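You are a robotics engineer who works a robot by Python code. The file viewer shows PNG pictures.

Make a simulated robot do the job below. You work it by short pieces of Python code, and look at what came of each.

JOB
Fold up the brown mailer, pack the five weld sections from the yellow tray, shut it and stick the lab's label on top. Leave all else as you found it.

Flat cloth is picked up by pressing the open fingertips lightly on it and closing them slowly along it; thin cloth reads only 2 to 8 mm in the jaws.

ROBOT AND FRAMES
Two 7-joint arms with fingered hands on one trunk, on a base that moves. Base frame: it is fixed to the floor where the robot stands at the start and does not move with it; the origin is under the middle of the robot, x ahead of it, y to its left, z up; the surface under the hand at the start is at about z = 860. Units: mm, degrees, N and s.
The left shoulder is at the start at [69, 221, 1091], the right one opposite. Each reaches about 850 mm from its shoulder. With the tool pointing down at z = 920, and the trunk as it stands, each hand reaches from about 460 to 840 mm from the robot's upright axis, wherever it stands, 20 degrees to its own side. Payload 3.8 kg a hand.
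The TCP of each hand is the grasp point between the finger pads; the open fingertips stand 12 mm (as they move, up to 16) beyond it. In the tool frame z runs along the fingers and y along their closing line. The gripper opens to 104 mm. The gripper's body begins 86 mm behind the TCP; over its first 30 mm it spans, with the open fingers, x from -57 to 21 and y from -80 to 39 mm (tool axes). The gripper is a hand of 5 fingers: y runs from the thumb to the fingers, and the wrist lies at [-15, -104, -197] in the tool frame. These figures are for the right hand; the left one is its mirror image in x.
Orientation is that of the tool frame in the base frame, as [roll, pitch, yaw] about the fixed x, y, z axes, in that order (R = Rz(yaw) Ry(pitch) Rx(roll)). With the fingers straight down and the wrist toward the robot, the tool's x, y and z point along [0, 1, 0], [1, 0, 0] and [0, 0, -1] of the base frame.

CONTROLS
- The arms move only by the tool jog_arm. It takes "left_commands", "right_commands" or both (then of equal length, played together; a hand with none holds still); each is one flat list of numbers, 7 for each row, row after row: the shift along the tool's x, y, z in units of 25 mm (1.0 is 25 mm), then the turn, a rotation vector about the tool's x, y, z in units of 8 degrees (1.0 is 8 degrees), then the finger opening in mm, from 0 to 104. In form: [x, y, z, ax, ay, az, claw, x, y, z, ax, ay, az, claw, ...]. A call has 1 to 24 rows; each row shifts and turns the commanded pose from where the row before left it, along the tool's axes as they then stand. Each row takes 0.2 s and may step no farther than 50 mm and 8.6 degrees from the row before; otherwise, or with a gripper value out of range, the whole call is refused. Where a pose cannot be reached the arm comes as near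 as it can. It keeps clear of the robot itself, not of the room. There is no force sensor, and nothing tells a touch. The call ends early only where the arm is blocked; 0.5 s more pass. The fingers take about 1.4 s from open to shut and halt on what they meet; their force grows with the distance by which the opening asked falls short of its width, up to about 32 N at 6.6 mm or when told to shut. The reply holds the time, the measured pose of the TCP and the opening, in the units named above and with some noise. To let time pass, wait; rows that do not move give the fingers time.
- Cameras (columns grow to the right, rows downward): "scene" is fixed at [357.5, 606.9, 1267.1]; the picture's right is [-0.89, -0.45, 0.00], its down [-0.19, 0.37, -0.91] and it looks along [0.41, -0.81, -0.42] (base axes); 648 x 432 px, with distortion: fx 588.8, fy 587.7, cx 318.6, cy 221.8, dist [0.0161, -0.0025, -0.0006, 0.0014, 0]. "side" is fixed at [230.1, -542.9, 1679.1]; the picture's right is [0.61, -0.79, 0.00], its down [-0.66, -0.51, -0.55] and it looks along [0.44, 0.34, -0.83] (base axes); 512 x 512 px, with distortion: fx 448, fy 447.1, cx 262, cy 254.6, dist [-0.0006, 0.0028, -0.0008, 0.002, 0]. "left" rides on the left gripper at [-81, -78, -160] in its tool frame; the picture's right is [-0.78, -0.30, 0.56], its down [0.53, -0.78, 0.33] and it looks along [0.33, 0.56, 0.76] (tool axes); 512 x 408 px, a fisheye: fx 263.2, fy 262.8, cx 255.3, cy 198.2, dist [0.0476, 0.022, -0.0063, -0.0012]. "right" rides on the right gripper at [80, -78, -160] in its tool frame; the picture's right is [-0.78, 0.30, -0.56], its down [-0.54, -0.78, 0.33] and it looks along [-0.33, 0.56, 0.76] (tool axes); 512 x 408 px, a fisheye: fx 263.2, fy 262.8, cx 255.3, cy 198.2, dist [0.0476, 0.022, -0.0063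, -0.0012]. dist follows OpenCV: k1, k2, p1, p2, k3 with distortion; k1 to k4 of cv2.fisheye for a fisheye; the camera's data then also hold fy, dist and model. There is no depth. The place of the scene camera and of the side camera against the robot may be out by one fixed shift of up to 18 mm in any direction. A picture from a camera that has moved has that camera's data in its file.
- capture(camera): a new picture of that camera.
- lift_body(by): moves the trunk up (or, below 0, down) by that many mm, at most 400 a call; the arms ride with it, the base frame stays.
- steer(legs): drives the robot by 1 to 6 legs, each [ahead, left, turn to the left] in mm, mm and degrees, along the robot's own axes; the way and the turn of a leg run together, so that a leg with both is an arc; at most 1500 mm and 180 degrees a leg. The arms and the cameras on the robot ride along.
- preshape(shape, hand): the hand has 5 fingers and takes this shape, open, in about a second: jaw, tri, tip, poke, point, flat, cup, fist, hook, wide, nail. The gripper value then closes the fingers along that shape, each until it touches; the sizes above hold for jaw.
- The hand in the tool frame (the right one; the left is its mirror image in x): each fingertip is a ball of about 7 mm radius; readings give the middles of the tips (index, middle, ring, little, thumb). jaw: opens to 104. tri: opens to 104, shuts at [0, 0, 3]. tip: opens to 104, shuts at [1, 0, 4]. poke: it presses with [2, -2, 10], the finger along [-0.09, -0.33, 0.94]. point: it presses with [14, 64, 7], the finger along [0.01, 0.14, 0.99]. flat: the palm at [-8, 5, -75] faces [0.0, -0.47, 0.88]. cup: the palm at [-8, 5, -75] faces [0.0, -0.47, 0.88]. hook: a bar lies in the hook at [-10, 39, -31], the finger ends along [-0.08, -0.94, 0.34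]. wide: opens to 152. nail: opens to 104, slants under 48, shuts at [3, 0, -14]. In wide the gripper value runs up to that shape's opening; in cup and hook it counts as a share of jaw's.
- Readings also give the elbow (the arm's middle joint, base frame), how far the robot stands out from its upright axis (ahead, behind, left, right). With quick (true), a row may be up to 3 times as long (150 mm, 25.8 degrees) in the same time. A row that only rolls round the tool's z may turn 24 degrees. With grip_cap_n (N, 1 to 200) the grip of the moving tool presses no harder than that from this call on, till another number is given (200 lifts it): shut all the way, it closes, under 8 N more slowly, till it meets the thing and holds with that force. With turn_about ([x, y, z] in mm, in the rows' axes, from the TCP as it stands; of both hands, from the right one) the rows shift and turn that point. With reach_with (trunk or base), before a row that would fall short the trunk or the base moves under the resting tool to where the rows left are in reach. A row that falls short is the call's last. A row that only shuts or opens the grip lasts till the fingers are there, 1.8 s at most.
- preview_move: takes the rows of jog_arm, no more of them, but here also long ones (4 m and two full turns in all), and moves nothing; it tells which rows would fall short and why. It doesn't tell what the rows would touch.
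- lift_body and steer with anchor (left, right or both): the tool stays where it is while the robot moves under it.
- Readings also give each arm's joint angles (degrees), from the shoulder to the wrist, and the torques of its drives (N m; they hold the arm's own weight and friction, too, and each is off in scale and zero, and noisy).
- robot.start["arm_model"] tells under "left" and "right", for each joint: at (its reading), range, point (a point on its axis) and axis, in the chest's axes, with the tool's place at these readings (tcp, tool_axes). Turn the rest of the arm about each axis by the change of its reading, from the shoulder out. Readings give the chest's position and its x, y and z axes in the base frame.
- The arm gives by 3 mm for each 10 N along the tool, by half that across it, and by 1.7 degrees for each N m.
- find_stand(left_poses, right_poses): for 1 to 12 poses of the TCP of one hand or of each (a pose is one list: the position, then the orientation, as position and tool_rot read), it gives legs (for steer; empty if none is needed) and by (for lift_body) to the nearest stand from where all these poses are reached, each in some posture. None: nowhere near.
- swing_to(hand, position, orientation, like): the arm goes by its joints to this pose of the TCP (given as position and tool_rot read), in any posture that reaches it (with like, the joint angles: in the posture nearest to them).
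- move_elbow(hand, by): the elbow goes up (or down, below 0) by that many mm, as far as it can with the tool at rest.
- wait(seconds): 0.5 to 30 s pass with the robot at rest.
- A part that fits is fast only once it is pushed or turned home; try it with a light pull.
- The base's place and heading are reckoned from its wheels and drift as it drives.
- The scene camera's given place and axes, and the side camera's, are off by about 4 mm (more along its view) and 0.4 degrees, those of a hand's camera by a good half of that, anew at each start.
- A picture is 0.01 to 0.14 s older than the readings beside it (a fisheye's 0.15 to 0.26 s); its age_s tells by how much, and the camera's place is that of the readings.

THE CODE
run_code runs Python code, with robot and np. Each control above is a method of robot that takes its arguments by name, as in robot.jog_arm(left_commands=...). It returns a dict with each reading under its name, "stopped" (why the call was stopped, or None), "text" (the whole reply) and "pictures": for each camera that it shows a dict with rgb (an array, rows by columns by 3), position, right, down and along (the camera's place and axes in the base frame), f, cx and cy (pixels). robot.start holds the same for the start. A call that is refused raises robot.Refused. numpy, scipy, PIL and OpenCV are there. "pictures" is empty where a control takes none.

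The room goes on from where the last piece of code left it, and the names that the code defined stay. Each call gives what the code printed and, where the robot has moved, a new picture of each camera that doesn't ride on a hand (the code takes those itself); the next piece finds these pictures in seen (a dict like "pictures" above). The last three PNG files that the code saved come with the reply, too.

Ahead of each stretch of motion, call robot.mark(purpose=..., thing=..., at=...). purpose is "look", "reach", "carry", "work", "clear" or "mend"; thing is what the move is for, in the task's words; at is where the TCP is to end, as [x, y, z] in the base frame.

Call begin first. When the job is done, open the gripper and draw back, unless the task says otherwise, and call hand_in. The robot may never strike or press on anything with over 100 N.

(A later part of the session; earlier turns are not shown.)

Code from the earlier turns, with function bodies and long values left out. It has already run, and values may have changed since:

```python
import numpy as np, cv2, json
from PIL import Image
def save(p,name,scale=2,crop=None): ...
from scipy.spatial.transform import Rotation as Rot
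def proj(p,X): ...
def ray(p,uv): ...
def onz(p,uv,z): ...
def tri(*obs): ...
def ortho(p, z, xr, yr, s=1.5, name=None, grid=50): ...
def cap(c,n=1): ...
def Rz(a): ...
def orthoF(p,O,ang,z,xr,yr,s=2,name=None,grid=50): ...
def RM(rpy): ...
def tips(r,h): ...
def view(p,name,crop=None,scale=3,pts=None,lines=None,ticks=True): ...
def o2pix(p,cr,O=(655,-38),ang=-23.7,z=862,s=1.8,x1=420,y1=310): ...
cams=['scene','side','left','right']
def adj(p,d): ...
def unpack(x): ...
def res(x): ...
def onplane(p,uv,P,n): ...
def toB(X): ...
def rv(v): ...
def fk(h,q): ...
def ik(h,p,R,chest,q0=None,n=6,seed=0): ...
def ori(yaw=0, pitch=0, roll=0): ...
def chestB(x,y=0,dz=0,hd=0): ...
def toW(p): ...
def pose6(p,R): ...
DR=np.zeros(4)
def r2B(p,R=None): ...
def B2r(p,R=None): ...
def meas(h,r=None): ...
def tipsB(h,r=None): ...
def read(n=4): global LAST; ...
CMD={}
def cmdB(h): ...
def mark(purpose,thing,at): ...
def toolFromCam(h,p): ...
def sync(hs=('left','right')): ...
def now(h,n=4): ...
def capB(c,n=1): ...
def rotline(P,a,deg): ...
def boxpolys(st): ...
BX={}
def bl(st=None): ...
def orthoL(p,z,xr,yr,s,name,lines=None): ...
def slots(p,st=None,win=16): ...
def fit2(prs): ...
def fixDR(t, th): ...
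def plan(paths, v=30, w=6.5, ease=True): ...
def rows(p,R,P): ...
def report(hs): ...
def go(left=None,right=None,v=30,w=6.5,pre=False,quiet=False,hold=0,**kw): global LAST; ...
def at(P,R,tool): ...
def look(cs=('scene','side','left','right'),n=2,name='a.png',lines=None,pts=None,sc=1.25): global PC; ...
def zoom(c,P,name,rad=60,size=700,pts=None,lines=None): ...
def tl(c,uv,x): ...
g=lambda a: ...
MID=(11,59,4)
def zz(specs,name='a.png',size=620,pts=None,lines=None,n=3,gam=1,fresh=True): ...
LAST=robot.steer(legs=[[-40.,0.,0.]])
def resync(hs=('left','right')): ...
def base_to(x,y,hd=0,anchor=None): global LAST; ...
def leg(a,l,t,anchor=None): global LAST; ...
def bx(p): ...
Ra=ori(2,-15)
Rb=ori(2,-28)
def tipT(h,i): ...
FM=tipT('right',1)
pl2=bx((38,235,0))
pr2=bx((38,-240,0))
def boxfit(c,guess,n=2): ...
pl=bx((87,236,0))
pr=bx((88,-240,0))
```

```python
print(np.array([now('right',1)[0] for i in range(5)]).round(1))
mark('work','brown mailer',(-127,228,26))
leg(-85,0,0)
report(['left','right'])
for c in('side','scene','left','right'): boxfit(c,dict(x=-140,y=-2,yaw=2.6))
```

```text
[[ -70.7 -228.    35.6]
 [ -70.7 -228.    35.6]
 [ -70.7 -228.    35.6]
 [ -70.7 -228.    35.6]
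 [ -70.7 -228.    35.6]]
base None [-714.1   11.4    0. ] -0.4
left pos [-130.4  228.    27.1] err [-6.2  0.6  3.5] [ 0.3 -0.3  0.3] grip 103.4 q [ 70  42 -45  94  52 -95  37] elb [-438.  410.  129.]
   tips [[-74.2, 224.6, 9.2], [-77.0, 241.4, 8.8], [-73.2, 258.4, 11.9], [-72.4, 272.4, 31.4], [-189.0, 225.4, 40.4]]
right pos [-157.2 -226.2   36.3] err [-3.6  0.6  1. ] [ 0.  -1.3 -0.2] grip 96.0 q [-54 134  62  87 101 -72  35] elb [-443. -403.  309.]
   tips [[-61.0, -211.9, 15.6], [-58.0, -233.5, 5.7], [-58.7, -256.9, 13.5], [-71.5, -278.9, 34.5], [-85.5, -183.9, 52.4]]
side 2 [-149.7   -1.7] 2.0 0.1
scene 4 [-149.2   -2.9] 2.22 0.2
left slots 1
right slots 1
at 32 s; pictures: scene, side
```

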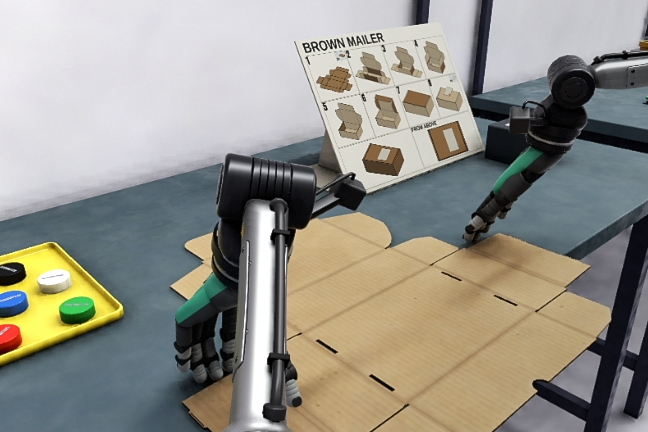

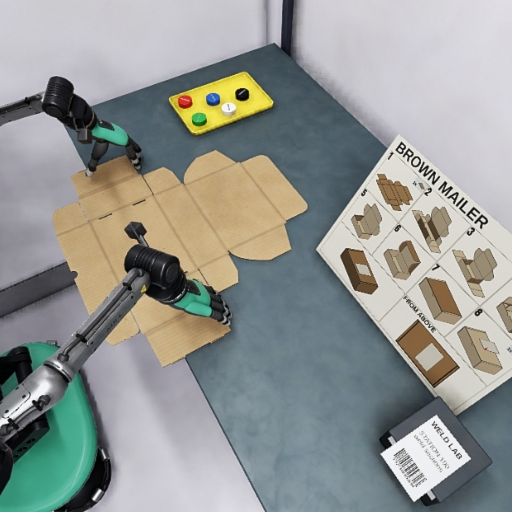

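```python
BX.update(x=-149.5,y=-2.3,yaw=2.1)
mark('reach','brown mailer front wall',(-410,-70,20))
go(left=[(cmdB('left')[0]+[6,0,25],)],right=[(cmdB('right')[0]+[6,0,35],)],quiet=True)
leg(-90,0,0);resync()
Rf=ori(12,18);RLh=ori(-73,-25)
pathL=[(at(bx((30,25,28)),RLh,MID),RLh)]
pathR=[(at(bx((-185,-90,45)),ori(10,10),FM),ori(10,10)),(at(bx((-178,-55,-18)),Rf,FM),Rf)]
go(left=pathL,right=pathR,pre=True)
```

```text
base None [-807.6    8.4    0. ] -0.4
resync diff right [-3.1  1.5 -0.1]
16 rows; right hand would fall short: row 10, 11, 12, 13 (row 10: joint 4 at its end (1 is at the shoulder); short by 4.0 mm and 1.0 degrees; the last pose is in reach with the trunk moved by 50.0 mm; with reach_with the robot looks for a place from which the rows are in reach)
left fingertips at the last pose, as now bent (base frame): [[543.0, 45.0, 891.0], [560.0, 42.0, 890.0], [577.0, 39.0, 893.0], [591.0, 33.0, 911.0], [559.0, 150.0, 941.0]]
right fingertips at the last pose, as now bent (base frame): [[332.0, 65.0, 845.0], [339.0, 41.0, 844.0], [326.0, 20.0, 845.0], [297.0, 3.0, 851.0], [294.0, 100.0, 854.0]]
at 35 s; pictures: scene, side
```

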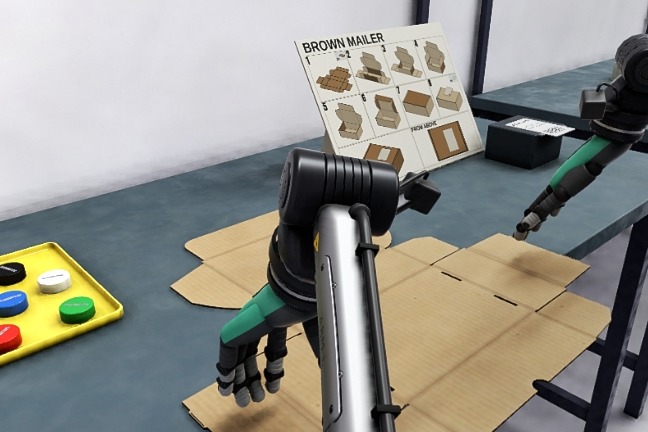

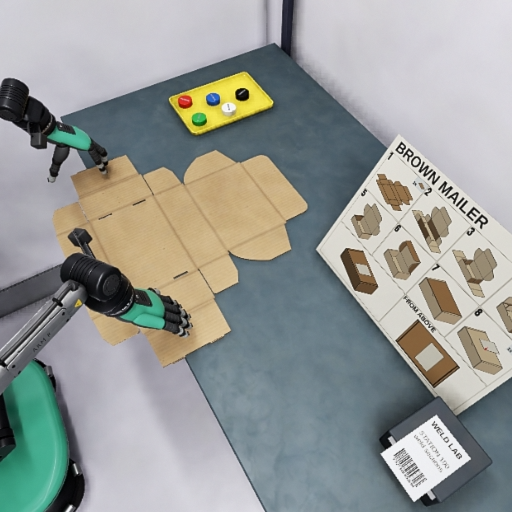

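```python
def fw(th,r=55,y=-30,off=8.5):
    t=np.radians(th);return bx((-78.5-r*np.cos(t)-off*np.sin(t),y,1.5+r*np.sin(t)-off*np.cos(t)))
for yw,pt in((24,15),(30,12),(35,15)):
    Rf=ori(yw,pt)
    pathR=[(at(bx((-150,-70,22)),Rf,FM),Rf),(at(bx((-172,-50,18)),Rf,FM),Rf),(at(bx((-176,-45,-18)),Rf,FM),Rf),(at(bx((-135,-30,-18)),Rf,FM),Rf)]+[(at(fw(t),Rf,FM),Rf) for t in(0,30,60,90,120)]
    print(yw,pt);go(right=pathR,pre=True)
Image.new('RGB',(8,8)).save('a.png')
```

```text
24 15
17 rows; right hand would fall short: row 8, 9 (row 8: joint 4 at its end (1 is at the shoulder); short by 13.0 mm and 3.0 degrees; another posture of the arm reaches the last pose; with reach_with the robot looks for a place from which the rows are in reach)
right fingertips at the last pose, as now bent (base frame): [[448.0, 45.0, 918.0], [460.0, 23.0, 916.0], [451.0, 0.0, 917.0], [427.0, -23.0, 924.0], [404.0, 72.0, 929.0]]
30 12
17 rows; right hand would fall short: row 9 (row 9: joint 4 at its end (1 is at the shoulder); short by 25.0 mm and 1.0 degrees; another posture of the arm reaches the last pose; with reach_with the robot looks for a place from which the rows are in reach)
right fingertips at the last pose, as now bent (base frame): [[446.0, 44.0, 918.0], [459.0, 23.0, 915.0], [454.0, -1.0, 918.0], [433.0, -26.0, 926.0], [400.0, 66.0, 931.0]]
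35 15
18 rows; right hand would fall short: row 10 (row 10: joint 4 at its end (1 is at the shoulder); short by 10.0 mm and 0.0 degrees; another posture of the arm reaches the last pose; with reach_with the robot looks for a place from which the rows are in reach)
right fingertips at the last pose, as now bent (base frame): [[444.0, 42.0, 918.0], [459.0, 23.0, 916.0], [456.0, -1.0, 918.0], [436.0, -28.0, 925.0], [396.0, 60.0, 929.0]]
at 35 s; pictures: scene, side, a.png
```

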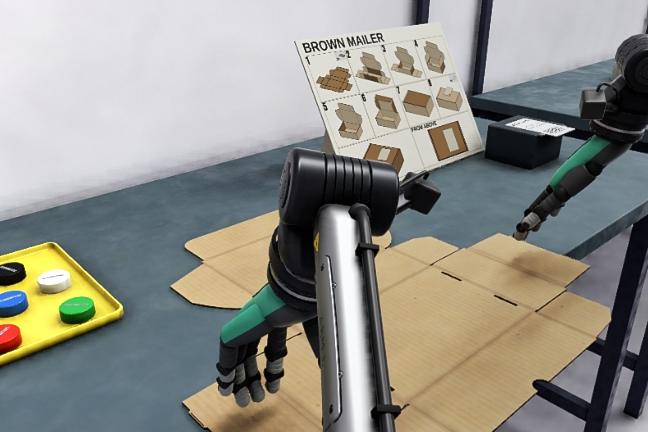

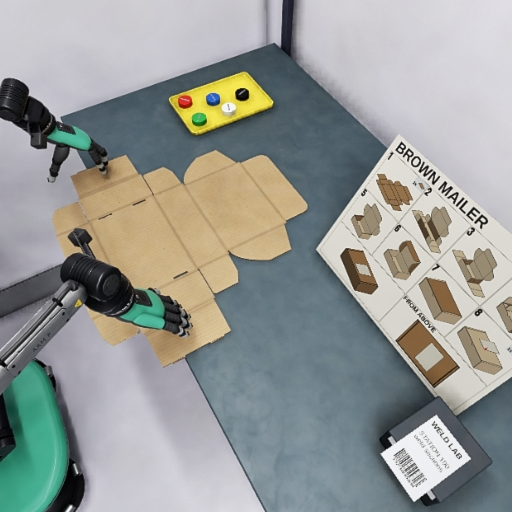

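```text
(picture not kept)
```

```python
for yw,pt in((10,18),(5,18)):
    Rf=ori(yw,pt)
    pathR=[(at(bx((-120,-50,25)),Rf,FM),Rf),(at(bx((-170,-30,16)),Rf,FM),Rf),(at(bx((-174,-30,-18)),Rf,FM),Rf),(at(bx((-135,-30,-18)),Rf,FM),Rf)]+[(at(fw(t),Rf,FM),Rf) for t in(0,30,60,90,120)]
    print(yw,pt);go(right=pathR,pre=True)
```

```text
10 18
17 rows; right hand would fall short: row 10 (row 10: joint 4 at its end (1 is at the shoulder); short by 23.0 mm and 0.0 degrees; another posture of the arm reaches the last pose; with reach_with the robot looks for a place from which the rows are in reach)
right fingertips at the last pose, as now bent (base frame): [[454.0, 47.0, 917.0], [460.0, 23.0, 916.0], [446.0, 2.0, 917.0], [417.0, -14.0, 923.0], [417.0, 84.0, 926.0]]
5 18
18 rows; right hand would fall short: row 11, 12 (row 11: joint 1, 2, 4 at its end (1 is at the shoulder); short by 16.0 mm and 0.0 degrees; another posture of the arm reaches the last pose; with reach_with the robot looks for a place from which the rows are in reach)
right fingertips at the last pose, as now bent (base frame): [[456.0, 47.0, 917.0], [460.0, 23.0, 915.0], [445.0, 4.0, 917.0], [414.0, -10.0, 922.0], [423.0, 87.0, 926.0]]
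at 35 s; pictures: scene, side
```

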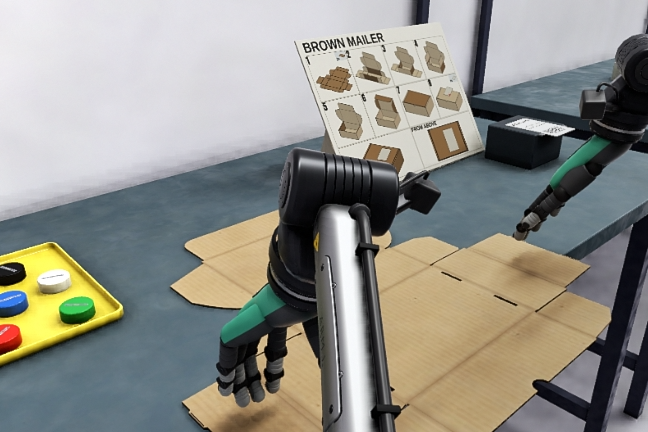

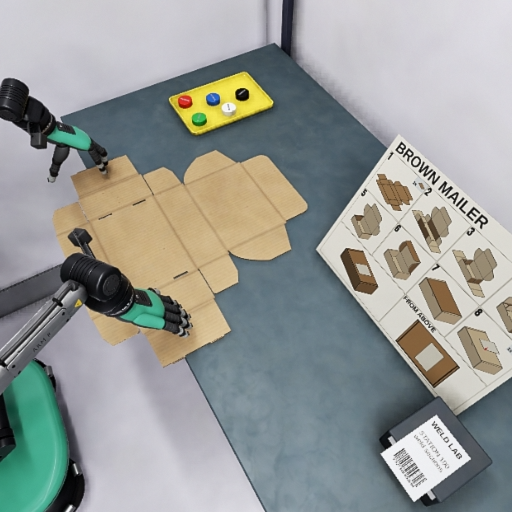

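```python
mark('reach','brown mailer front wall',(-410,-70,20))
LAST=robot.lift_body(by=80);resync();print(LAST['chest position'],LAST['chest axes'],r2B(LAST['chest position']))
Rf=ori(20,18)
pathR=[(at(bx((-170,-40,25)),Rf,FM),Rf),(at(bx((-175,-30,-18)),Rf,FM),Rf)]
path2=[(at(bx((-135,-30,-18)),Rf,FM),Rf)]+[(at(fw(t),Rf,FM),Rf) for t in(0,30,60,90,120)]
pathL=[(at(bx((30,25,45)),RLh,MID),RLh),(at(bx((30,25,20)),RLh,MID),RLh)]
go(left=pathL,right=pathR+path2,pre=True)
```

```text
[-75.7, 292.3, 1181.0] [[0.9157, -0.3866, -0.1097], [0.389, 0.9212, 0.0001], [0.1011, -0.0428, 0.994]] [-803.83404442   12.22004481  321.        ]
20 rows; left hand would fall short: row 11, 12, 13 (row 11: the arm is stretched; short by 5.0 mm and 2.0 degrees; the last pose is in reach with the trunk moved by -100.0 mm; with reach_with the robot looks for a place from which the rows are in reach)
right hand would fall short: row 13, 14 (row 13: joint 1, 2 at its end (1 is at the shoulder); short by 13.0 mm and 1.0 degrees; another posture of the arm reaches the last pose; with reach_with the robot looks for a place from which the rows are in reach)
left fingertips at the last pose, as now bent (base frame): [[544.0, 44.0, 882.0], [561.0, 41.0, 881.0], [577.0, 38.0, 884.0], [592.0, 32.0, 903.0], [560.0, 149.0, 933.0]]
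right fingertips at the last pose, as now bent (base frame): [[448.0, 46.0, 918.0], [458.0, 23.0, 916.0], [449.0, 1.0, 918.0], [423.0, -20.0, 923.0], [406.0, 76.0, 927.0]]
at 37 s; pictures: scene, side
```

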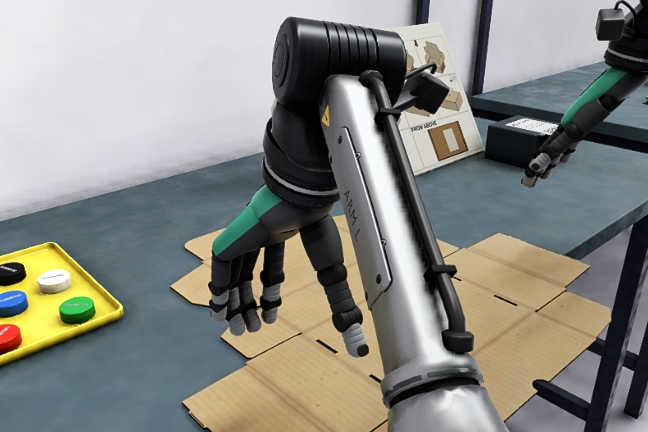

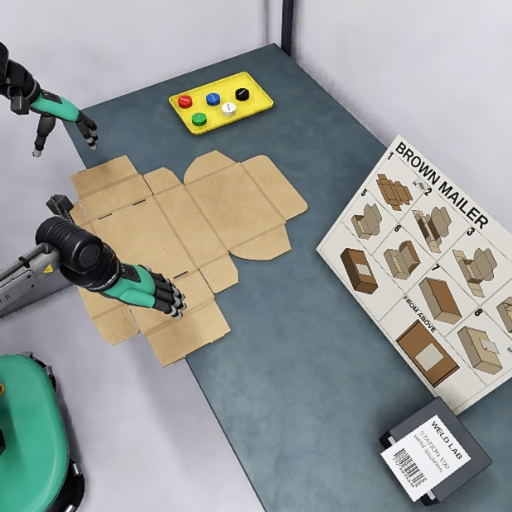

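```python
def chestNow(dx=0,dy=0):
    p,R=r2B(np.array(LAST['chest position']),Rot.from_matrix(np.array(LAST['chest axes']).T).as_matrix());return p+[dx,dy,0],R
def fkB(h,q,ch=None):
    cp,cR=ch or chestNow();a,b,pts=fk(h,q);return cp+cR@a,cR@b,[cp+cR@x for x in pts]
def iks(h,poses,ch=None,q0=None,show=True):
    ch=ch or chestNow();q=np.array(LAST[h+'_joint angles'] if q0 is None else q0,float);out=[]
    for p,R in [x[:2] for x in poses]:
        e,q=ik(h,np.array(p,float),R,ch,q,n=1);out.append((e,q))
        if show: print('  ',round(e,1),q.round().astype(int),'elb',fkB(h,q,ch)[2][3].round())
    return out
print(LAST['right_joint angles'],fkB('right',LAST['right_joint angles'])[0],meas('right')[0])
Pt=at(bx((-175,-60,70)),Rf,FM)
o=iks('right',[(Pt,Rf)]+pathR+path2,q0=[70,55,-55,120,52,-80,50])
qa=np.array(LAST['right_joint angles']);qb=o[0][1]
for f in np.linspace(0,1,9):
    p,R,pts=fkB('right',qa+(qb-qa)*f);print(f,p.round(),(p+R@FM).round(),pts[3].round())
RLh=ori(-60,-5)
iks('left',[(bx((35,30,45)),RLh),(bx((35,30,10)),RLh)])
Image.new('RGB',(8,8)).save('a.png')
```

```text
[-52.3, 144.3, 48.6, 76.0, 115.5, -67.6, 26.9] [-239.19822538 -224.02452484  148.52607495] [-239.60440979 -224.09874287  149.1       ]
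   4.3 [ 62  67 -90 142   3 -58  77] elb [-652. -467.  237.]
   0.0 [ 57  60 -93 136  -6 -59  81] elb [-636. -449.  208.]
   0.0 [ 53  56 -95 130 -13 -58  84] elb [-633. -435.  185.]
   0.0 [ 56  53 -93 124  -8 -54  83] elb [-617. -426.  187.]
   0.0 [ 57  54 -93 125  -6 -55  82] elb [-616. -428.  192.]
   0.0 [ 60  55 -91 128  -1 -57  79] elb [-614. -433.  203.]
   0.0 [ 64  55 -90 128   5 -57  76] elb [-606. -432.  214.]
   0.0 [ 67  53 -88 125  10 -55  74] elb [-595. -427.  219.]
   0.0 [ 68  50 -88 119  13 -52  72] elb [-583. -417.  219.]
0.0 [-239. -224.  149.] [-136. -232.  119.] [-544. -363.  430.]
0.125 [-264. -382.  160.] [-163. -417.  145.] [-599. -408.  454.]
0.25 [-321. -498.  150.] [-226. -549.  147.] [-657. -445.  452.]
0.375 [-380. -554.  108.] [-289. -612.  111.] [-706. -474.  427.]
0.5 [-414. -545.   46.] [-322. -601.   51.] [-739. -493.  385.]
0.625 [-416. -477.  -11.] [-319. -522.   -3.] [-749. -502.  334.]
0.75 [-398. -363.  -39.] [-295. -389.  -23.] [-734. -499.  286.]
0.875 [-388. -225.  -27.] [-285. -227.    4.] [-699. -487.  252.]
1.0 [-411.  -90.   17.] [-319.  -68.   67.] [-652. -467.  237.]
   6.2 [ 87  -6 -62  11  84 -63 -51] elb [-476.  176.  285.]
   9.5 [ 84  -6 -61  11  83 -60 -52] elb [-479.  177.  269.]
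at 37 s; pictures: a.png
```

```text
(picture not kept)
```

```python
for zt,xx,yy in((130,-150,-60),(160,-150,-100),(120,-110,-120),(160,-110,-60)):
  for q0 in([70,55,-55,120,52,-80,50],[40,70,-40,130,52,-80,50],[20,80,0,130,52,-80,50]):
    Pt=at(bx((xx,yy,zt)),Rf,FM);e,qb=ik('right',Pt,Rf,chestNow(30),q0,n=1)
    Ps=[fkB('right',qa+(qb-qa)*f,chestNow(30)) for f in np.linspace(0,1,21)]
    print(zt,xx,yy,round(e,1),qb.round(),'min tip z',round(min((p+R@FM)[2] for p,R,_ in Ps)),'min y',round(min(p[1] for p,R,_ in Ps)))
RLh=ori(-50,0)
iks('left',[(bx((15,30,45)),RLh),(bx((15,30,10)),RLh)],chestNow(30))
iks('right',pathR+path2,chestNow(30),q0=[70,55,-55,120,52,-80,50]);
Image.new('RGB',(8,8)).save('a.png')
```

```text
130 -150 -60 32.4 [ 109.   62. -121.  142.   25.  -54.   84.] min tip z 29 min y -553
130 -150 -60 32.4 [ 76.  66. -88. 142.  26. -60.  69.] min tip z 25 min y -527
130 -150 -60 32.4 [ 43.  61. -55. 142.  26. -66.  55.] min tip z 5 min y -493
160 -150 -100 40.5 [ 134.   72. -138.  142.   41.  -42.   70.] min tip z 77 min y -560
160 -150 -100 40.5 [ 96.  78. -99. 142.  44. -49.  59.] min tip z 85 min y -526
160 -150 -100 40.5 [ 57.  76. -59. 142.  44. -55.  52.] min tip z 80 min y -476
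120 -110 -120 0.0 [ 51.  79. -65. 142.  23. -49.  62.] min tip z 58 min y -509
120 -110 -120 0.0 [ 27.  74. -40. 142.  24. -51.  55.] min tip z 46 min y -472
120 -110 -120 0.0 [  9.  64. -21. 142.  26. -56.  42.] min tip z 22 min y -451
160 -110 -60 6.5 [ 81.  66. -86. 142.  29. -61.  69.] min tip z 59 min y -522
160 -110 -60 6.5 [ 65.  65. -70. 142.  29. -64.  63.] min tip z 52 min y -506
160 -110 -60 6.5 [ 43.  59. -49. 142.  27. -69.  53.] min tip z 33 min y -486
   0.0 [ 64  12 -43  64  54 -70 -19] elb [-476.  271.  180.]
   0.0 [ 61  11 -43  61  54 -66 -21] elb [-482.  268.  169.]
   0.0 [ 36  61 -77 140 -10 -61  73] elb [-648. -452.  177.]
   0.0 [ 33  57 -79 134 -18 -59  76] elb [-651. -439.  155.]
   0.0 [ 37  54 -77 128 -12 -56  74] elb [-633. -430.  153.]
   0.0 [ 38  55 -77 130 -10 -57  73] elb [-631. -432.  157.]
   0.0 [ 41  56 -75 133  -5 -59  71] elb [-626. -436.  167.]
   0.0 [ 45  55 -74 133   2 -60  68] elb [-614. -435.  174.]
   0.0 [ 48  54 -72 130   7 -59  65] elb [-601. -429.  177.]
   0.0 [ 50  51 -72 124  10 -57  63] elb [-589. -420.  176.]
at 37 s; pictures: a.png
```

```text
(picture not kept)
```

```python
def swing(h,p,R,like=None):
    global LAST
    q,Q=B2r(p,R);kw={} if like is None else dict(like=[float(x) for x in like])
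    LAST=robot.swing_to(hand=h,position=[float(x) for x in q],orientation=[float(x) for x in Rot.from_matrix(Q).as_euler('xyz',degrees=True)],**kw)
    CMD[h]=(q,Q);print('swing',LAST['stopped']);report([h])
Pt=at(bx((-120,-110,130)),Rf,FM);e,qb=ik('right',Pt,Rf,chestNow(),[60,70,-65,135,25,-52,62],n=1);print(e,qb.round())
Ps=[fkB('right',qa+(qb-qa)*f) for f in np.linspace(0,1,21)];mz=min((p+R@FM)[2] for p,R,_ in Ps);print(mz)
if e<1 and mz>45:
    mark('reach','brown mailer front wall',Pt)
    swing('right',Pt,Rf,qb)
    leg(30,0,0);resync()
    pathL=[(bx((15,40,60)),RLh,30),(bx((15,30,22)),RLh,20)]
    go(left=pathL,right=pathR+path2,pre=True)
```

```text
2.3524968426502507e-05 [ 57.  74. -68. 139.  26. -51.  60.]
61.46958856576403
swing None
right pos [-357.7 -138.4   79.7] err [-0.1 -0.1  0.6] [-0.2 -0.1 -0.2] grip 96.0 q [ 54  74 -65 138  26 -51  60] elb [-684. -482.  255.]
   tips [[-283.5, -99.1, 132.9], [-265.5, -115.3, 131.7], [-266.1, -140.8, 132.3], [-281.6, -169.3, 137.8], [-333.5, -86.6, 142.2]]
base None [-777.9   12.4    0. ] -0.4
17 rows; every row is in reach
left fingertips at the last pose, as now bent (base frame): [[562.0, -5.0, 879.0], [578.0, -1.0, 879.0], [594.0, 4.0, 882.0], [608.0, 11.0, 901.0], [532.0, 109.0, 880.0]]
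right fingertips at the last pose, as now bent (base frame): [[450.0, 45.0, 915.0], [460.0, 22.0, 914.0], [450.0, 0.0, 915.0], [425.0, -21.0, 920.0], [408.0, 75.0, 924.0]]
at 43 s; pictures: scene, side
```

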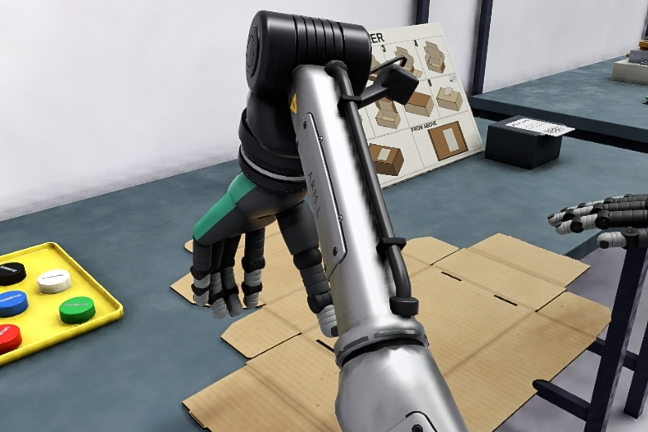

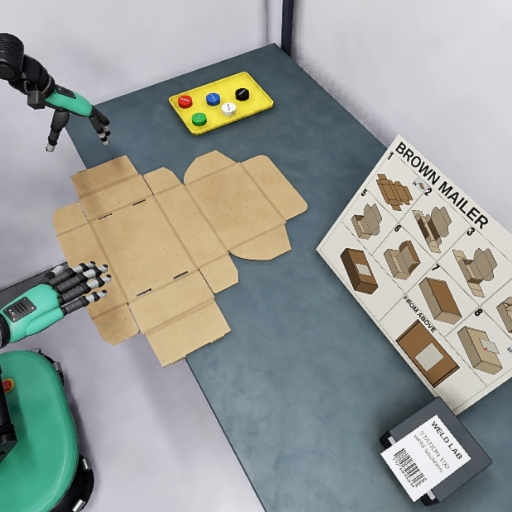

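```python
def reg(cs=('left','right'),n=2,apply=True,win=16):
    prs=[]
    for c in cs:
        s_=slots(capB(c,n),BX,win);prs+=s_
        if len(s_)>1:
            t,th,e=fit2(s_);print(c,len(s_),t.round(1),round(th,2),round(e,1))
        else: print(c,len(s_))
    if len(prs)>1 and apply:
        t,th,e=fit2(prs);fixDR(t,th);print('DR',DR.round(1),round(e,1))
reg()
mark('reach','brown mailer front wall',pathR[-1][0])
go(left=pathL,right=pathR)
reg(apply=False)
look(('left','right'),lines=bl())
```

```text
left 1
right 4 [-151.    5.] 2.06 1.2
DR [ -0.9 -12.2   0.   -0.9] 3.3
left pos [-135.5   28.9   20.2] err [ 0.1  0.7 -1.8] [ 0.4  0.  -0. ] grip 20.3 q [ 60  11 -40  62  52 -68 -22] elb [-484.  259.  168.]
   tips [[-132.0, 15.6, 17.7], [-117.0, 24.9, 17.2], [-103.4, 32.4, 20.3], [-90.2, 41.0, 32.2], [-141.0, 33.4, 21.2]]
right pos [-414.6  -58.8  -70.9] err [ 0.9  1.5 -2. ] [-0.1 -0.   0.1] grip 96.0 q [ 32  55 -79 132 -18 -60  76] elb [-647. -440.  148.]
   tips [[-340.6, -19.3, -17.7], [-322.5, -35.4, -18.9], [-323.0, -60.9, -18.4], [-338.4, -89.5, -12.9], [-390.6, -7.0, -8.3]]
left 4 [-147.5   -5.8] 2.02 0.5
right 2 [-155.6   -2.9] 1.51 1.5
at 46 s; pictures: scene, side, a.png
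```

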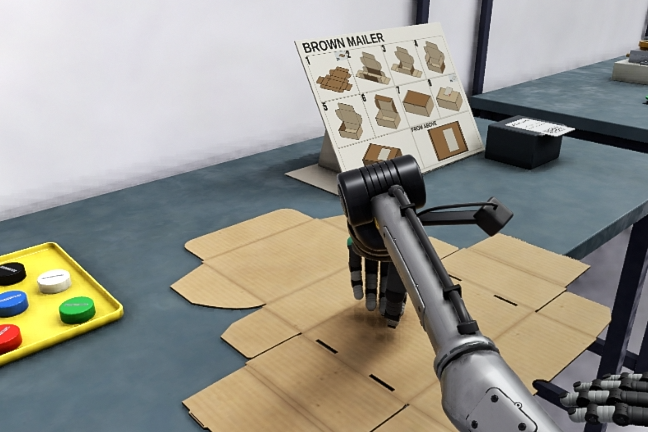

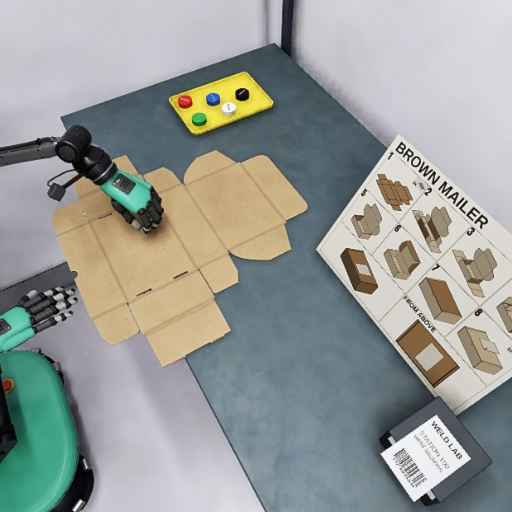

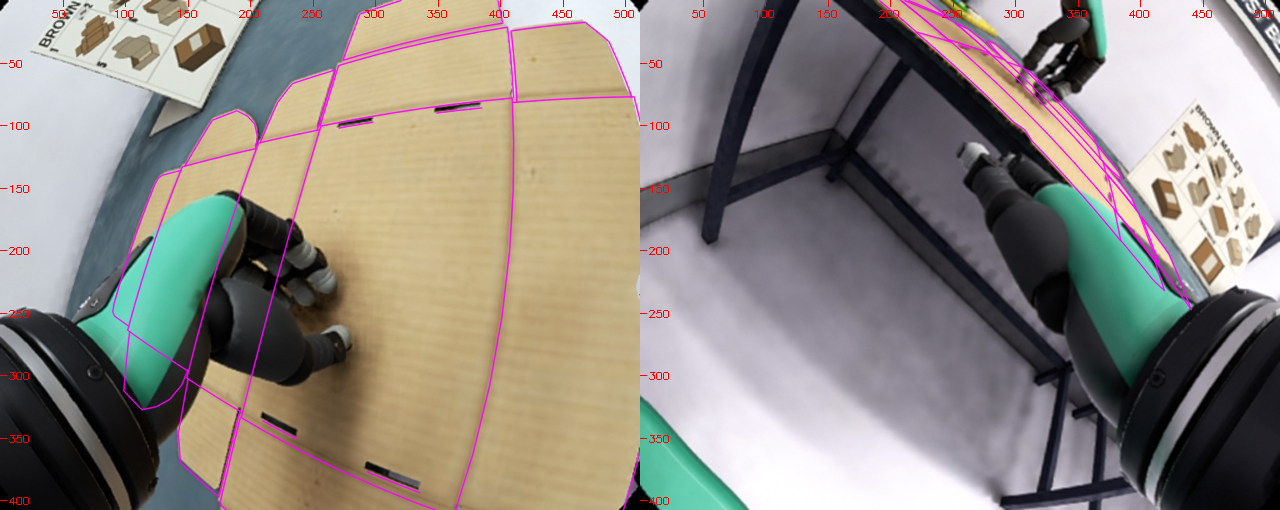

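```python
fixDR(np.array([-148.5,-4.5]),2.03)
mark('work','brown mailer front wall',at(fw(110),Rf,FM))
go(left=[(cmdB('left')[0]+[0,0,-11],)],right=[(at(bx((-137,-30,-18)),Rf,FM),Rf)],v=20)
go(right=[(at(fw(t),Rf,FM),Rf) for t in(0,15,30,45,60,75,90,100,110)],v=14)
report(['left'])
BX['F']=110
look(lines=bl(),sc=1.1)
```

```text
left pos [-135.7   31.6   14.3] err [0.9 1.2 3.3] [ 0.3 -0.1 -0. ] grip 20.3 q [ 60  10 -40  61  51 -67 -23] elb [-484.  259.  170.]
   tips [[-129.7, 13.2, 10.5], [-115.7, 26.1, 10.2], [-103.8, 36.1, 13.8], [-90.4, 43.8, 26.5], [-146.8, 45.5, 11.9]]
right pos [-375.2  -58.6  -70.6] err [ 2.3  0.3 -1.7] [-0.2 -0.1  0. ] grip 96.0 q [ 37  52 -78 127 -12 -56  74] elb [-629. -433.  151.]
   tips [[-301.2, -19.1, -17.4], [-282.6, -35.5, -19.7], [-285.1, -60.5, -19.3], [-299.0, -89.3, -12.5], [-351.1, -6.7, -8.1]]
right pos [-308.4  -56.     4. ] err [-0.1  0.4 -1.2] [-0.   0.1 -0.2] grip 96.0 q [ 49  50 -71 125   8 -58  63] elb [-591. -424.  173.]
   tips [[-234.0, -16.8, 57.0], [-217.9, -35.2, 51.7], [-216.0, -56.7, 59.4], [-232.1, -87.1, 61.8], [-283.9, -4.3, 66.6]]
left pos [-134.4   30.9   15.5] err [2.2 0.4 4.5] [ 0.5 -0.3 -0. ] grip 23.9 q [ 60  10 -40  60  51 -67 -23] elb [-485.  256.  169.]
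   tips [[-127.5, 13.1, 11.0], [-114.4, 25.3, 11.4], [-102.5, 35.3, 15.1], [-89.1, 43.0, 27.8], [-147.7, 51.6, 12.4]]
at 50 s; pictures: scene, side, a.png
```

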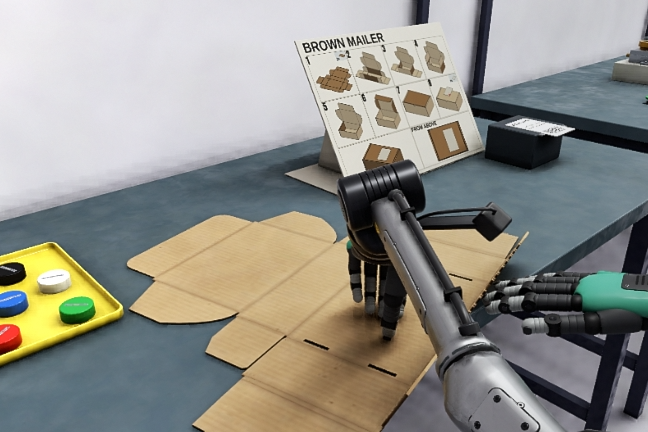

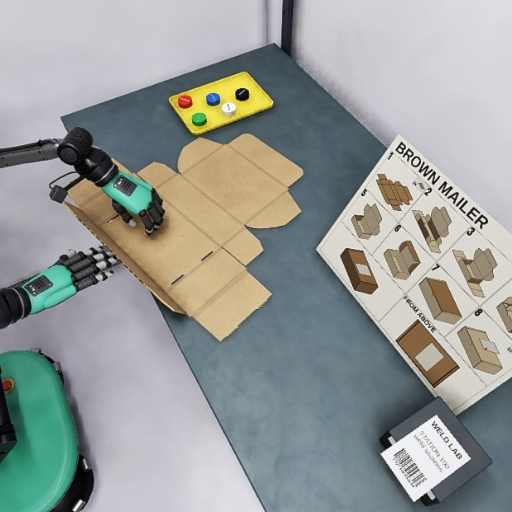

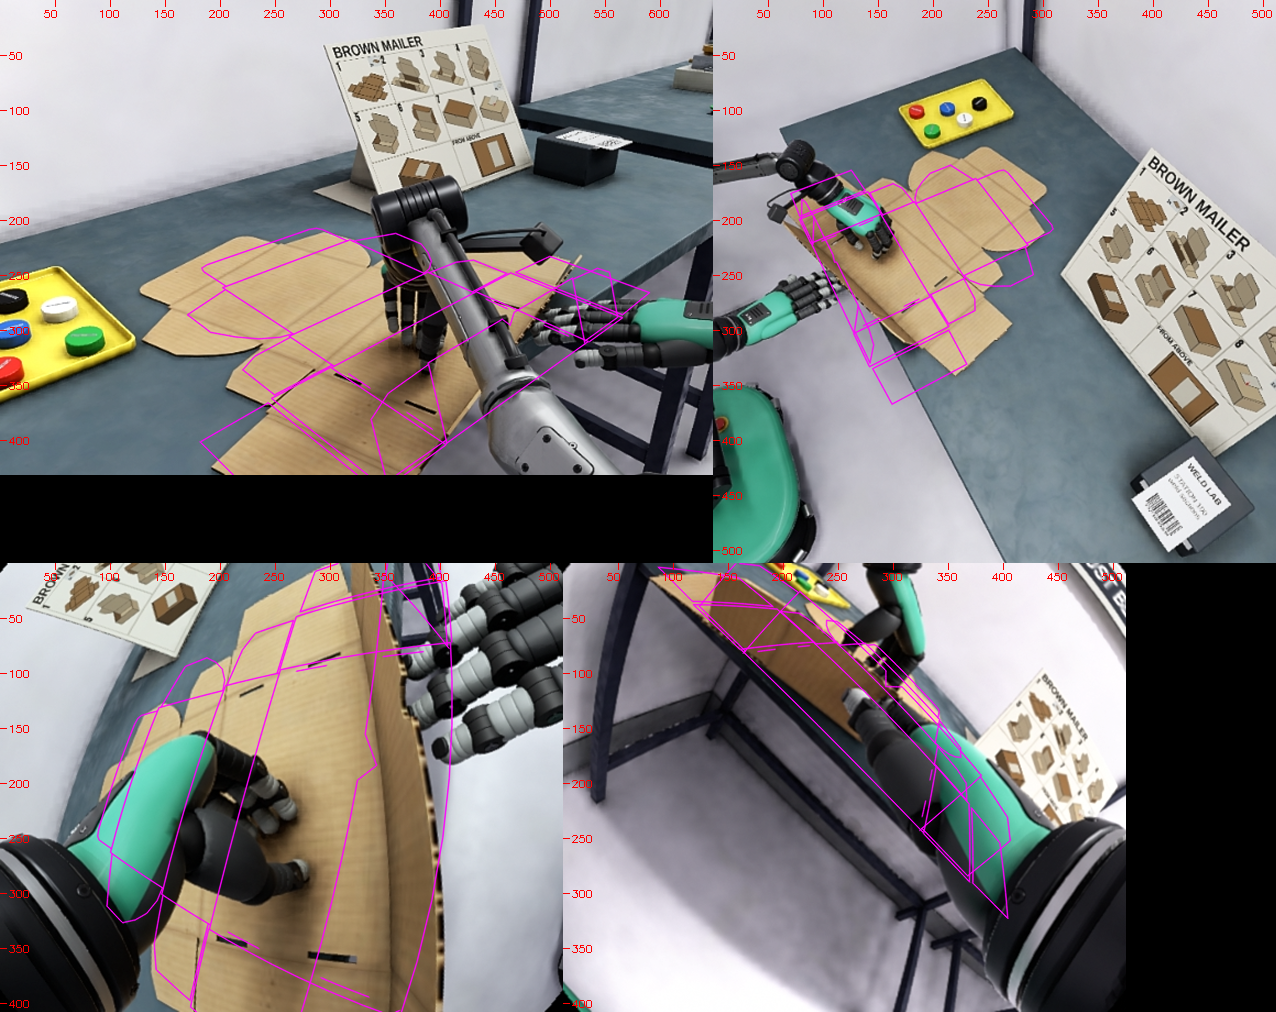

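```python
def allslots(p,xr=(-300,100),yr=(-220,220)):
    im=ortho(p,2.5,xr,yr,3,None,0).astype(np.float32)[...,0];bg=cv2.medianBlur(im.astype(np.uint8),51).astype(np.float32)
    d=(im<bg*.72)&(bg>90);n,lab,stt,cen=cv2.connectedComponentsWithStats(d.astype(np.uint8));out=[]
    for i in range(1,n):
        if 150<stt[i,4]<2500:
            rr,cc=np.nonzero(lab==i);P=np.c_[xr[1]-(rr+.5)/3,yr[1]-(cc+.5)/3];c=P.mean(0);u,s,vt=np.linalg.svd(P-c,full_matrices=False);a=(P-c)@vt[0];b=(P-c)@vt[1]
            if 27<np.ptp(a)<39 and np.ptp(b)<9: out.append((c+vt[0]*(a.max()+a.min())/2,np.degrees(np.arctan(vt[0,1]/vt[0,0]))))
    return out
def boxpose(p,guess=None):
    S_=allslots(p);g=guess or BX;M=[np.array([sx*41.7,sy*116.7]) for sx in(1,-1) for sy in(1,-1)];best=None
    for i,(a,_) in enumerate(S_):
        for j,(b,_) in enumerate(S_):
            if i>=j: continue
            for m in M:
                for k in M:
                    if m is k or abs(np.linalg.norm(m-k)-np.linalg.norm(a-b))>5: continue
                    t,th,e=fit2([(m,a),(k,b)])
                    if abs(th-g.get('yaw',0))>30: continue
                    prs=[(mm,c) for mm in M for c,_ in S_ if np.linalg.norm(Rz(th)[:2,:2]@mm+t-c)<6]
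                    sc=len(prs)*1000-np.linalg.norm(t-[g['x'],g['y']])
                    if best is None or sc>best[0]:best=(sc,prs)
    if best is None: return None
    t,th,e=fit2(best[1]);return len(best[1]),t.round(1),round(th,2),round(e,1)
for c in PC: print(c,boxpose(PC[c]))
n_,t,th,e=boxpose(PC['left']);BX.update(x=t[0],y=t[1],yaw=th,F=70)
view(PC['left'],'a.png',None,2.2,None,bl());view(PC['side'],'b.png',(40,120,320,360),4,None,bl())
```

```text
scene (3, array([-107.5,   -1.6]), np.float64(17.05), np.float64(0.3))
side (2, array([-108. ,   -0.6]), np.float64(17.24), np.float64(0.2))
left (4, array([-108. ,   -1.8]), np.float64(16.51), np.float64(0.3))
right None
at 50 s; pictures: a.png, b.png
```

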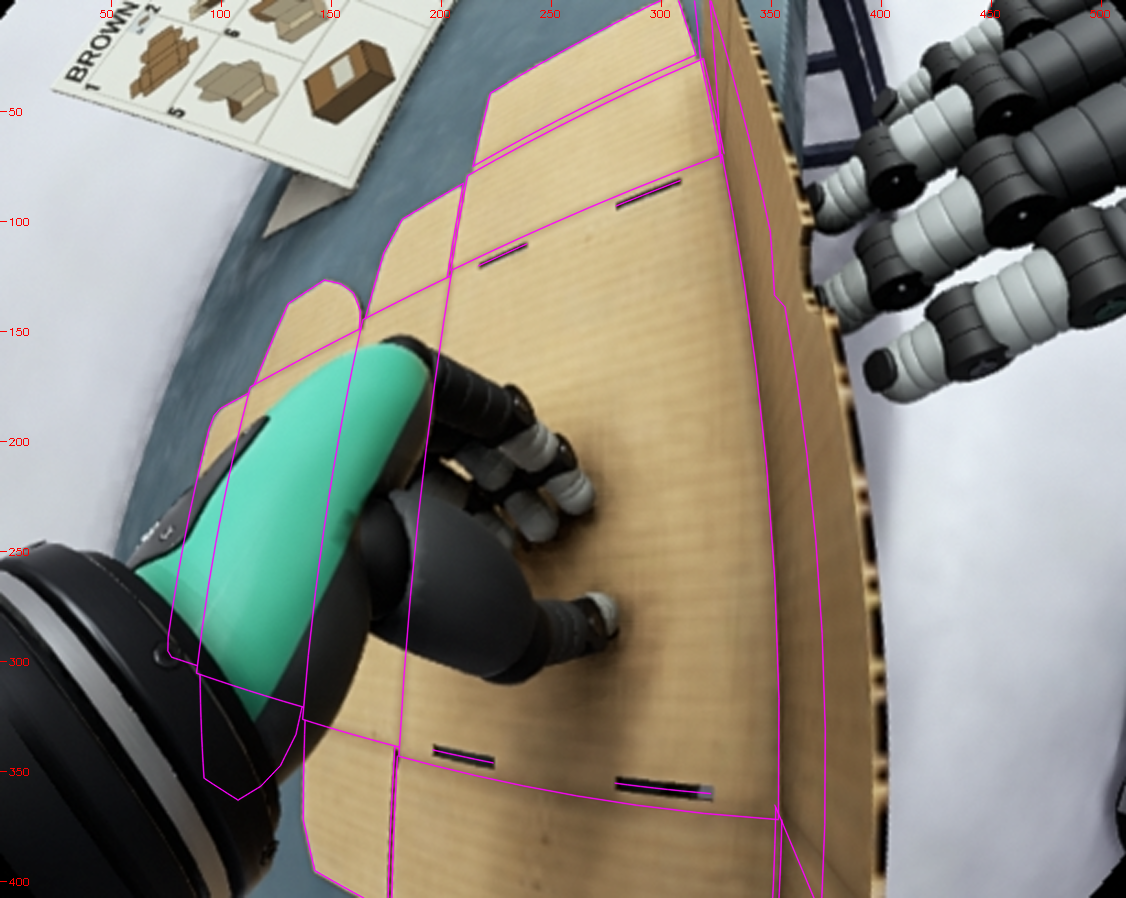

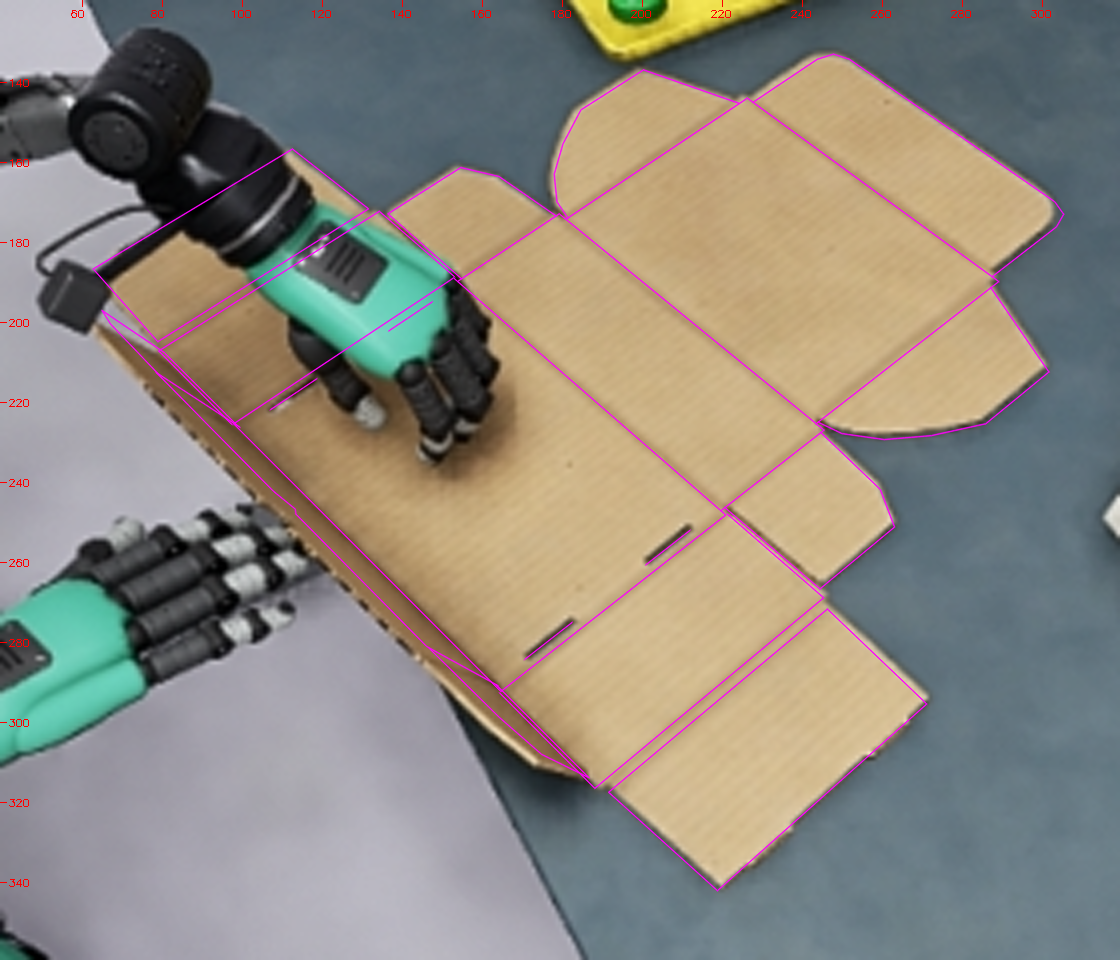

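```python
def fitang(key,obs,lo=-20,hi=200,poly=None):
    # obs: [(cam,(u,v))] points lying on the outline of panel `poly`
    def cost(a):
        st=dict(BX);st[key]=a;Lp=boxpolys(st)[poly or key];Lp=Lp[1:-1] if (poly or key) in('F',) else Lp
        LL=np.concatenate([np.linspace(Lp[i],Lp[i+1],60) for i in range(len(Lp)-1)])
        return np.sqrt(np.mean([np.min(np.sum((proj(PC[c],LL)-uv)**2,1)) for c,uv in obs]))
    A=np.arange(lo,hi,.5);c=[cost(a) for a in A];return A[np.argmin(c)],round(min(c),2)
print(fitang('F',[('left',(395,300)),('left',(386,200)),('left',(365,75))],30,100))
BX.update(x=-108,y=-1.2,yaw=17,F=60)
def jac(h,q,ch=None):
    p,R,pts=fkB(h,q,ch);J=[]
    for i in range(7):
        d=np.array(q,float);d[i]+=.1;p2,R2,_=fkB(h,d,ch);J.append(np.r_[(p2-p)/1000,Rot.from_matrix(R2@R.T).as_rotvec()]/np.radians(.1))
    return np.array(J).T
def dforce(h,r1,r0,tip):
    # force that the hand exerts in r1 beyond r0, at tool point tip
    J=jac(h,r1[h+'_joint angles']);p,R=meas(h,r1);d=R@np.array(tip)/1000;Jt=J[:3]+np.cross(J[3:].T,d).T
    dt=np.array(r1[h+'_joint torques'])-r0[h+'_joint torques'];w=np.array([1,1,1,1,2,2,2.])
    return np.linalg.lstsq(Jt.T*w[:,None],dt*w,rcond=None)[0].round(1)
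RLh=ori(-73,-22);Rf=ori(32,15)
for dx in(0,30,50):
    print(dx);iks('left',[(at(bx((8,33,5)),RLh,MID),RLh)],chestNow(dx));iks('right',[(at(fw(t,66,45),Rf,FM),Rf) for t in(55,120)],chestNow(dx))
Image.new('RGB',(8,8)).save('a.png')
```

```text
(np.float64(63.5), np.float64(3.74))
0
   0.3 [ 87  -6 -65  11  76 -78 -59] elb [-450.  170.  289.]
   0.0 [ 53  52 -74 125  20 -51  52] elb [-585. -428.  188.]
   0.0 [ 60  43 -74 112  28 -49  45] elb [-545. -394.  189.]
30
   0.0 [ 75   8 -53  46  62 -86 -44] elb [-427.  243.  231.]
   0.0 [ 50  54 -74 131  16 -53  55] elb [-567. -436.  186.]
   0.0 [ 57  45 -74 118  25 -52  49] elb [-527. -404.  186.]
50
   0.0 [ 73  14 -57  56  66 -86 -39] elb [-413.  269.  222.]
   0.0 [ 48  55 -75 134  13 -55  57] elb [-555. -440.  185.]
   0.0 [ 56  47 -74 122  22 -53  51] elb [-515. -409.  184.]
at 50 s; pictures: a.png
```

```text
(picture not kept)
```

```python
r1=LAST
mark('mend','brown mailer front wall',at(fw(25,66,45),Rf,FM))
go(left=[(cmdB('left')[0]+[0,0,14],)],right=[(cmdB('right')[0]+[-22,-4,-12],)],quiet=True)
print('force R',dforce('right',r1,LAST,FM),'L',dforce('left',r1,LAST,(0,7,4)))
print(r1['right_joint torques'],LAST['right_joint torques'])
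look(('left','side'),lines=bl())
for c in PC: print(c,boxpose(PC[c]))
print(tipsB('right').round())
```

```text
force R [5.7 3.4 2.3] L [-1.3 -2.1 -8.8]
[14.51, 0.62, 8.48, 5.02, -1.48, 1.36, -0.14] [11.49, 2.25, 6.08, 4.72, -0.85, 0.63, -0.1]
left (2, array([-99.4,  -8.2]), np.float64(22.41), np.float64(0.2))
side (2, array([-93.8,   7.9]), np.float64(16.74), np.float64(0.5))
[[-254.  -20.   45.]
 [-233.  -35.   48.]
 [-236.  -60.   45.]
 [-251.  -90.   50.]
 [-303.   -8.   55.]]
at 51 s; pictures: scene, side, a.png
```

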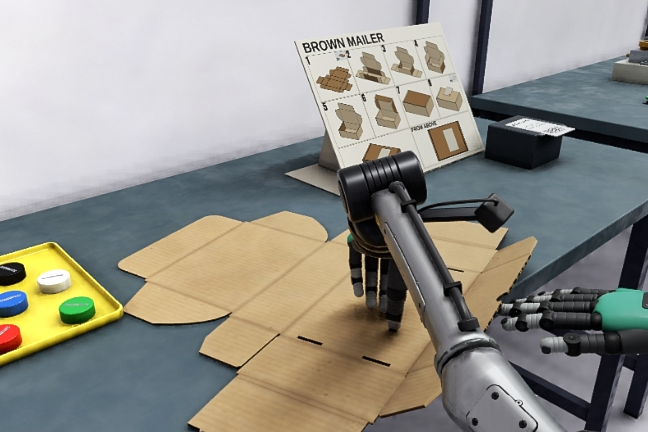

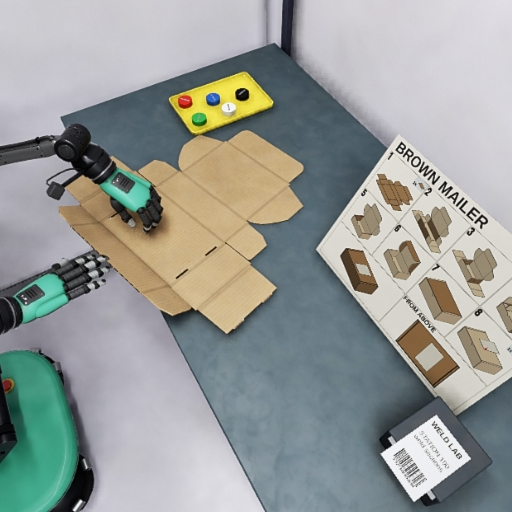

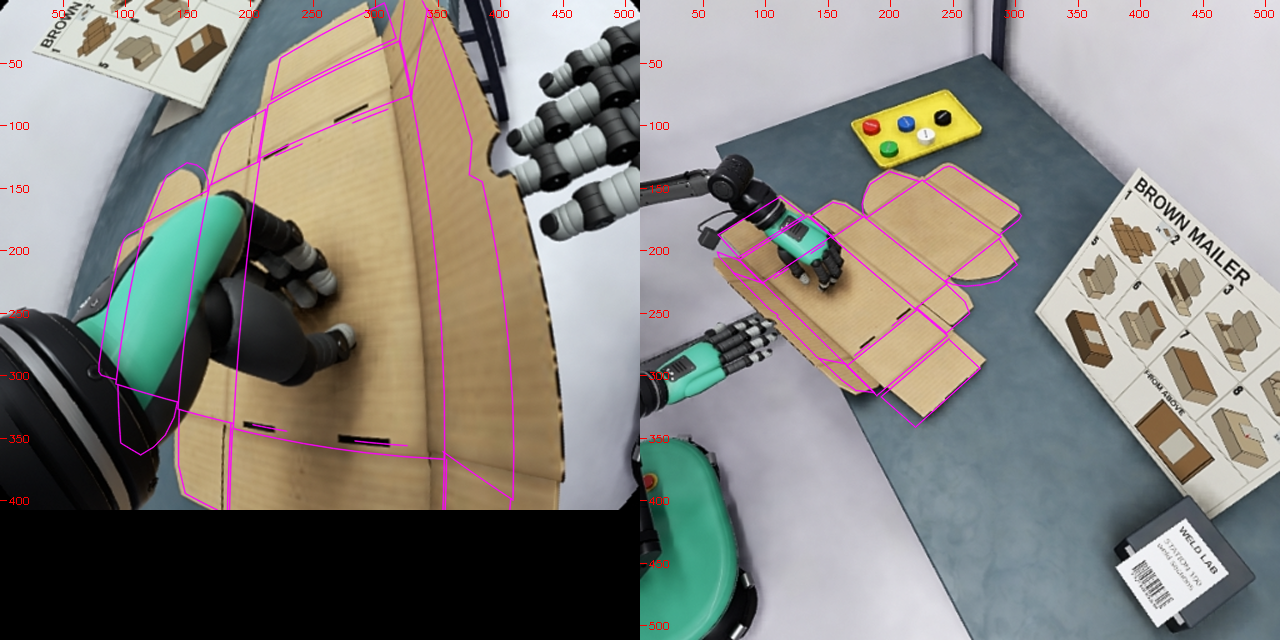

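```python
go(left=[(cmdB('left')[0]+[0,5,15],)],right=[(cmdB('right')[0]+[-25,10,-25],),(cmdB('right')[0]+[-80,35,-35],)],quiet=True,v=20)
leg(30,0,0);resync()
PC={c:capB(c,2) for c in cams}
for c in PC: print(c,boxpose(PC[c]))
n_,t,th,e=boxpose(PC['side']);BX.update(x=t[0],y=t[1],yaw=th,F=30)
view(PC['left'],'a.png',None,2,None,bl());view(PC['scene'],'b.png',(280,200,648,432),3,None,bl())
```

```text
base None [-747.5    4.7    0. ] -0.4
scene (3, array([-97.5,   2.3]), np.float64(18.45), np.float64(0.2))
side (3, array([-98.2,   3.3]), np.float64(18.59), np.float64(0.1))
left (4, array([-98.1,   0.8]), np.float64(18.35), np.float64(1.5))
right None
at 55 s; pictures: scene, side, a.png, b.png
```

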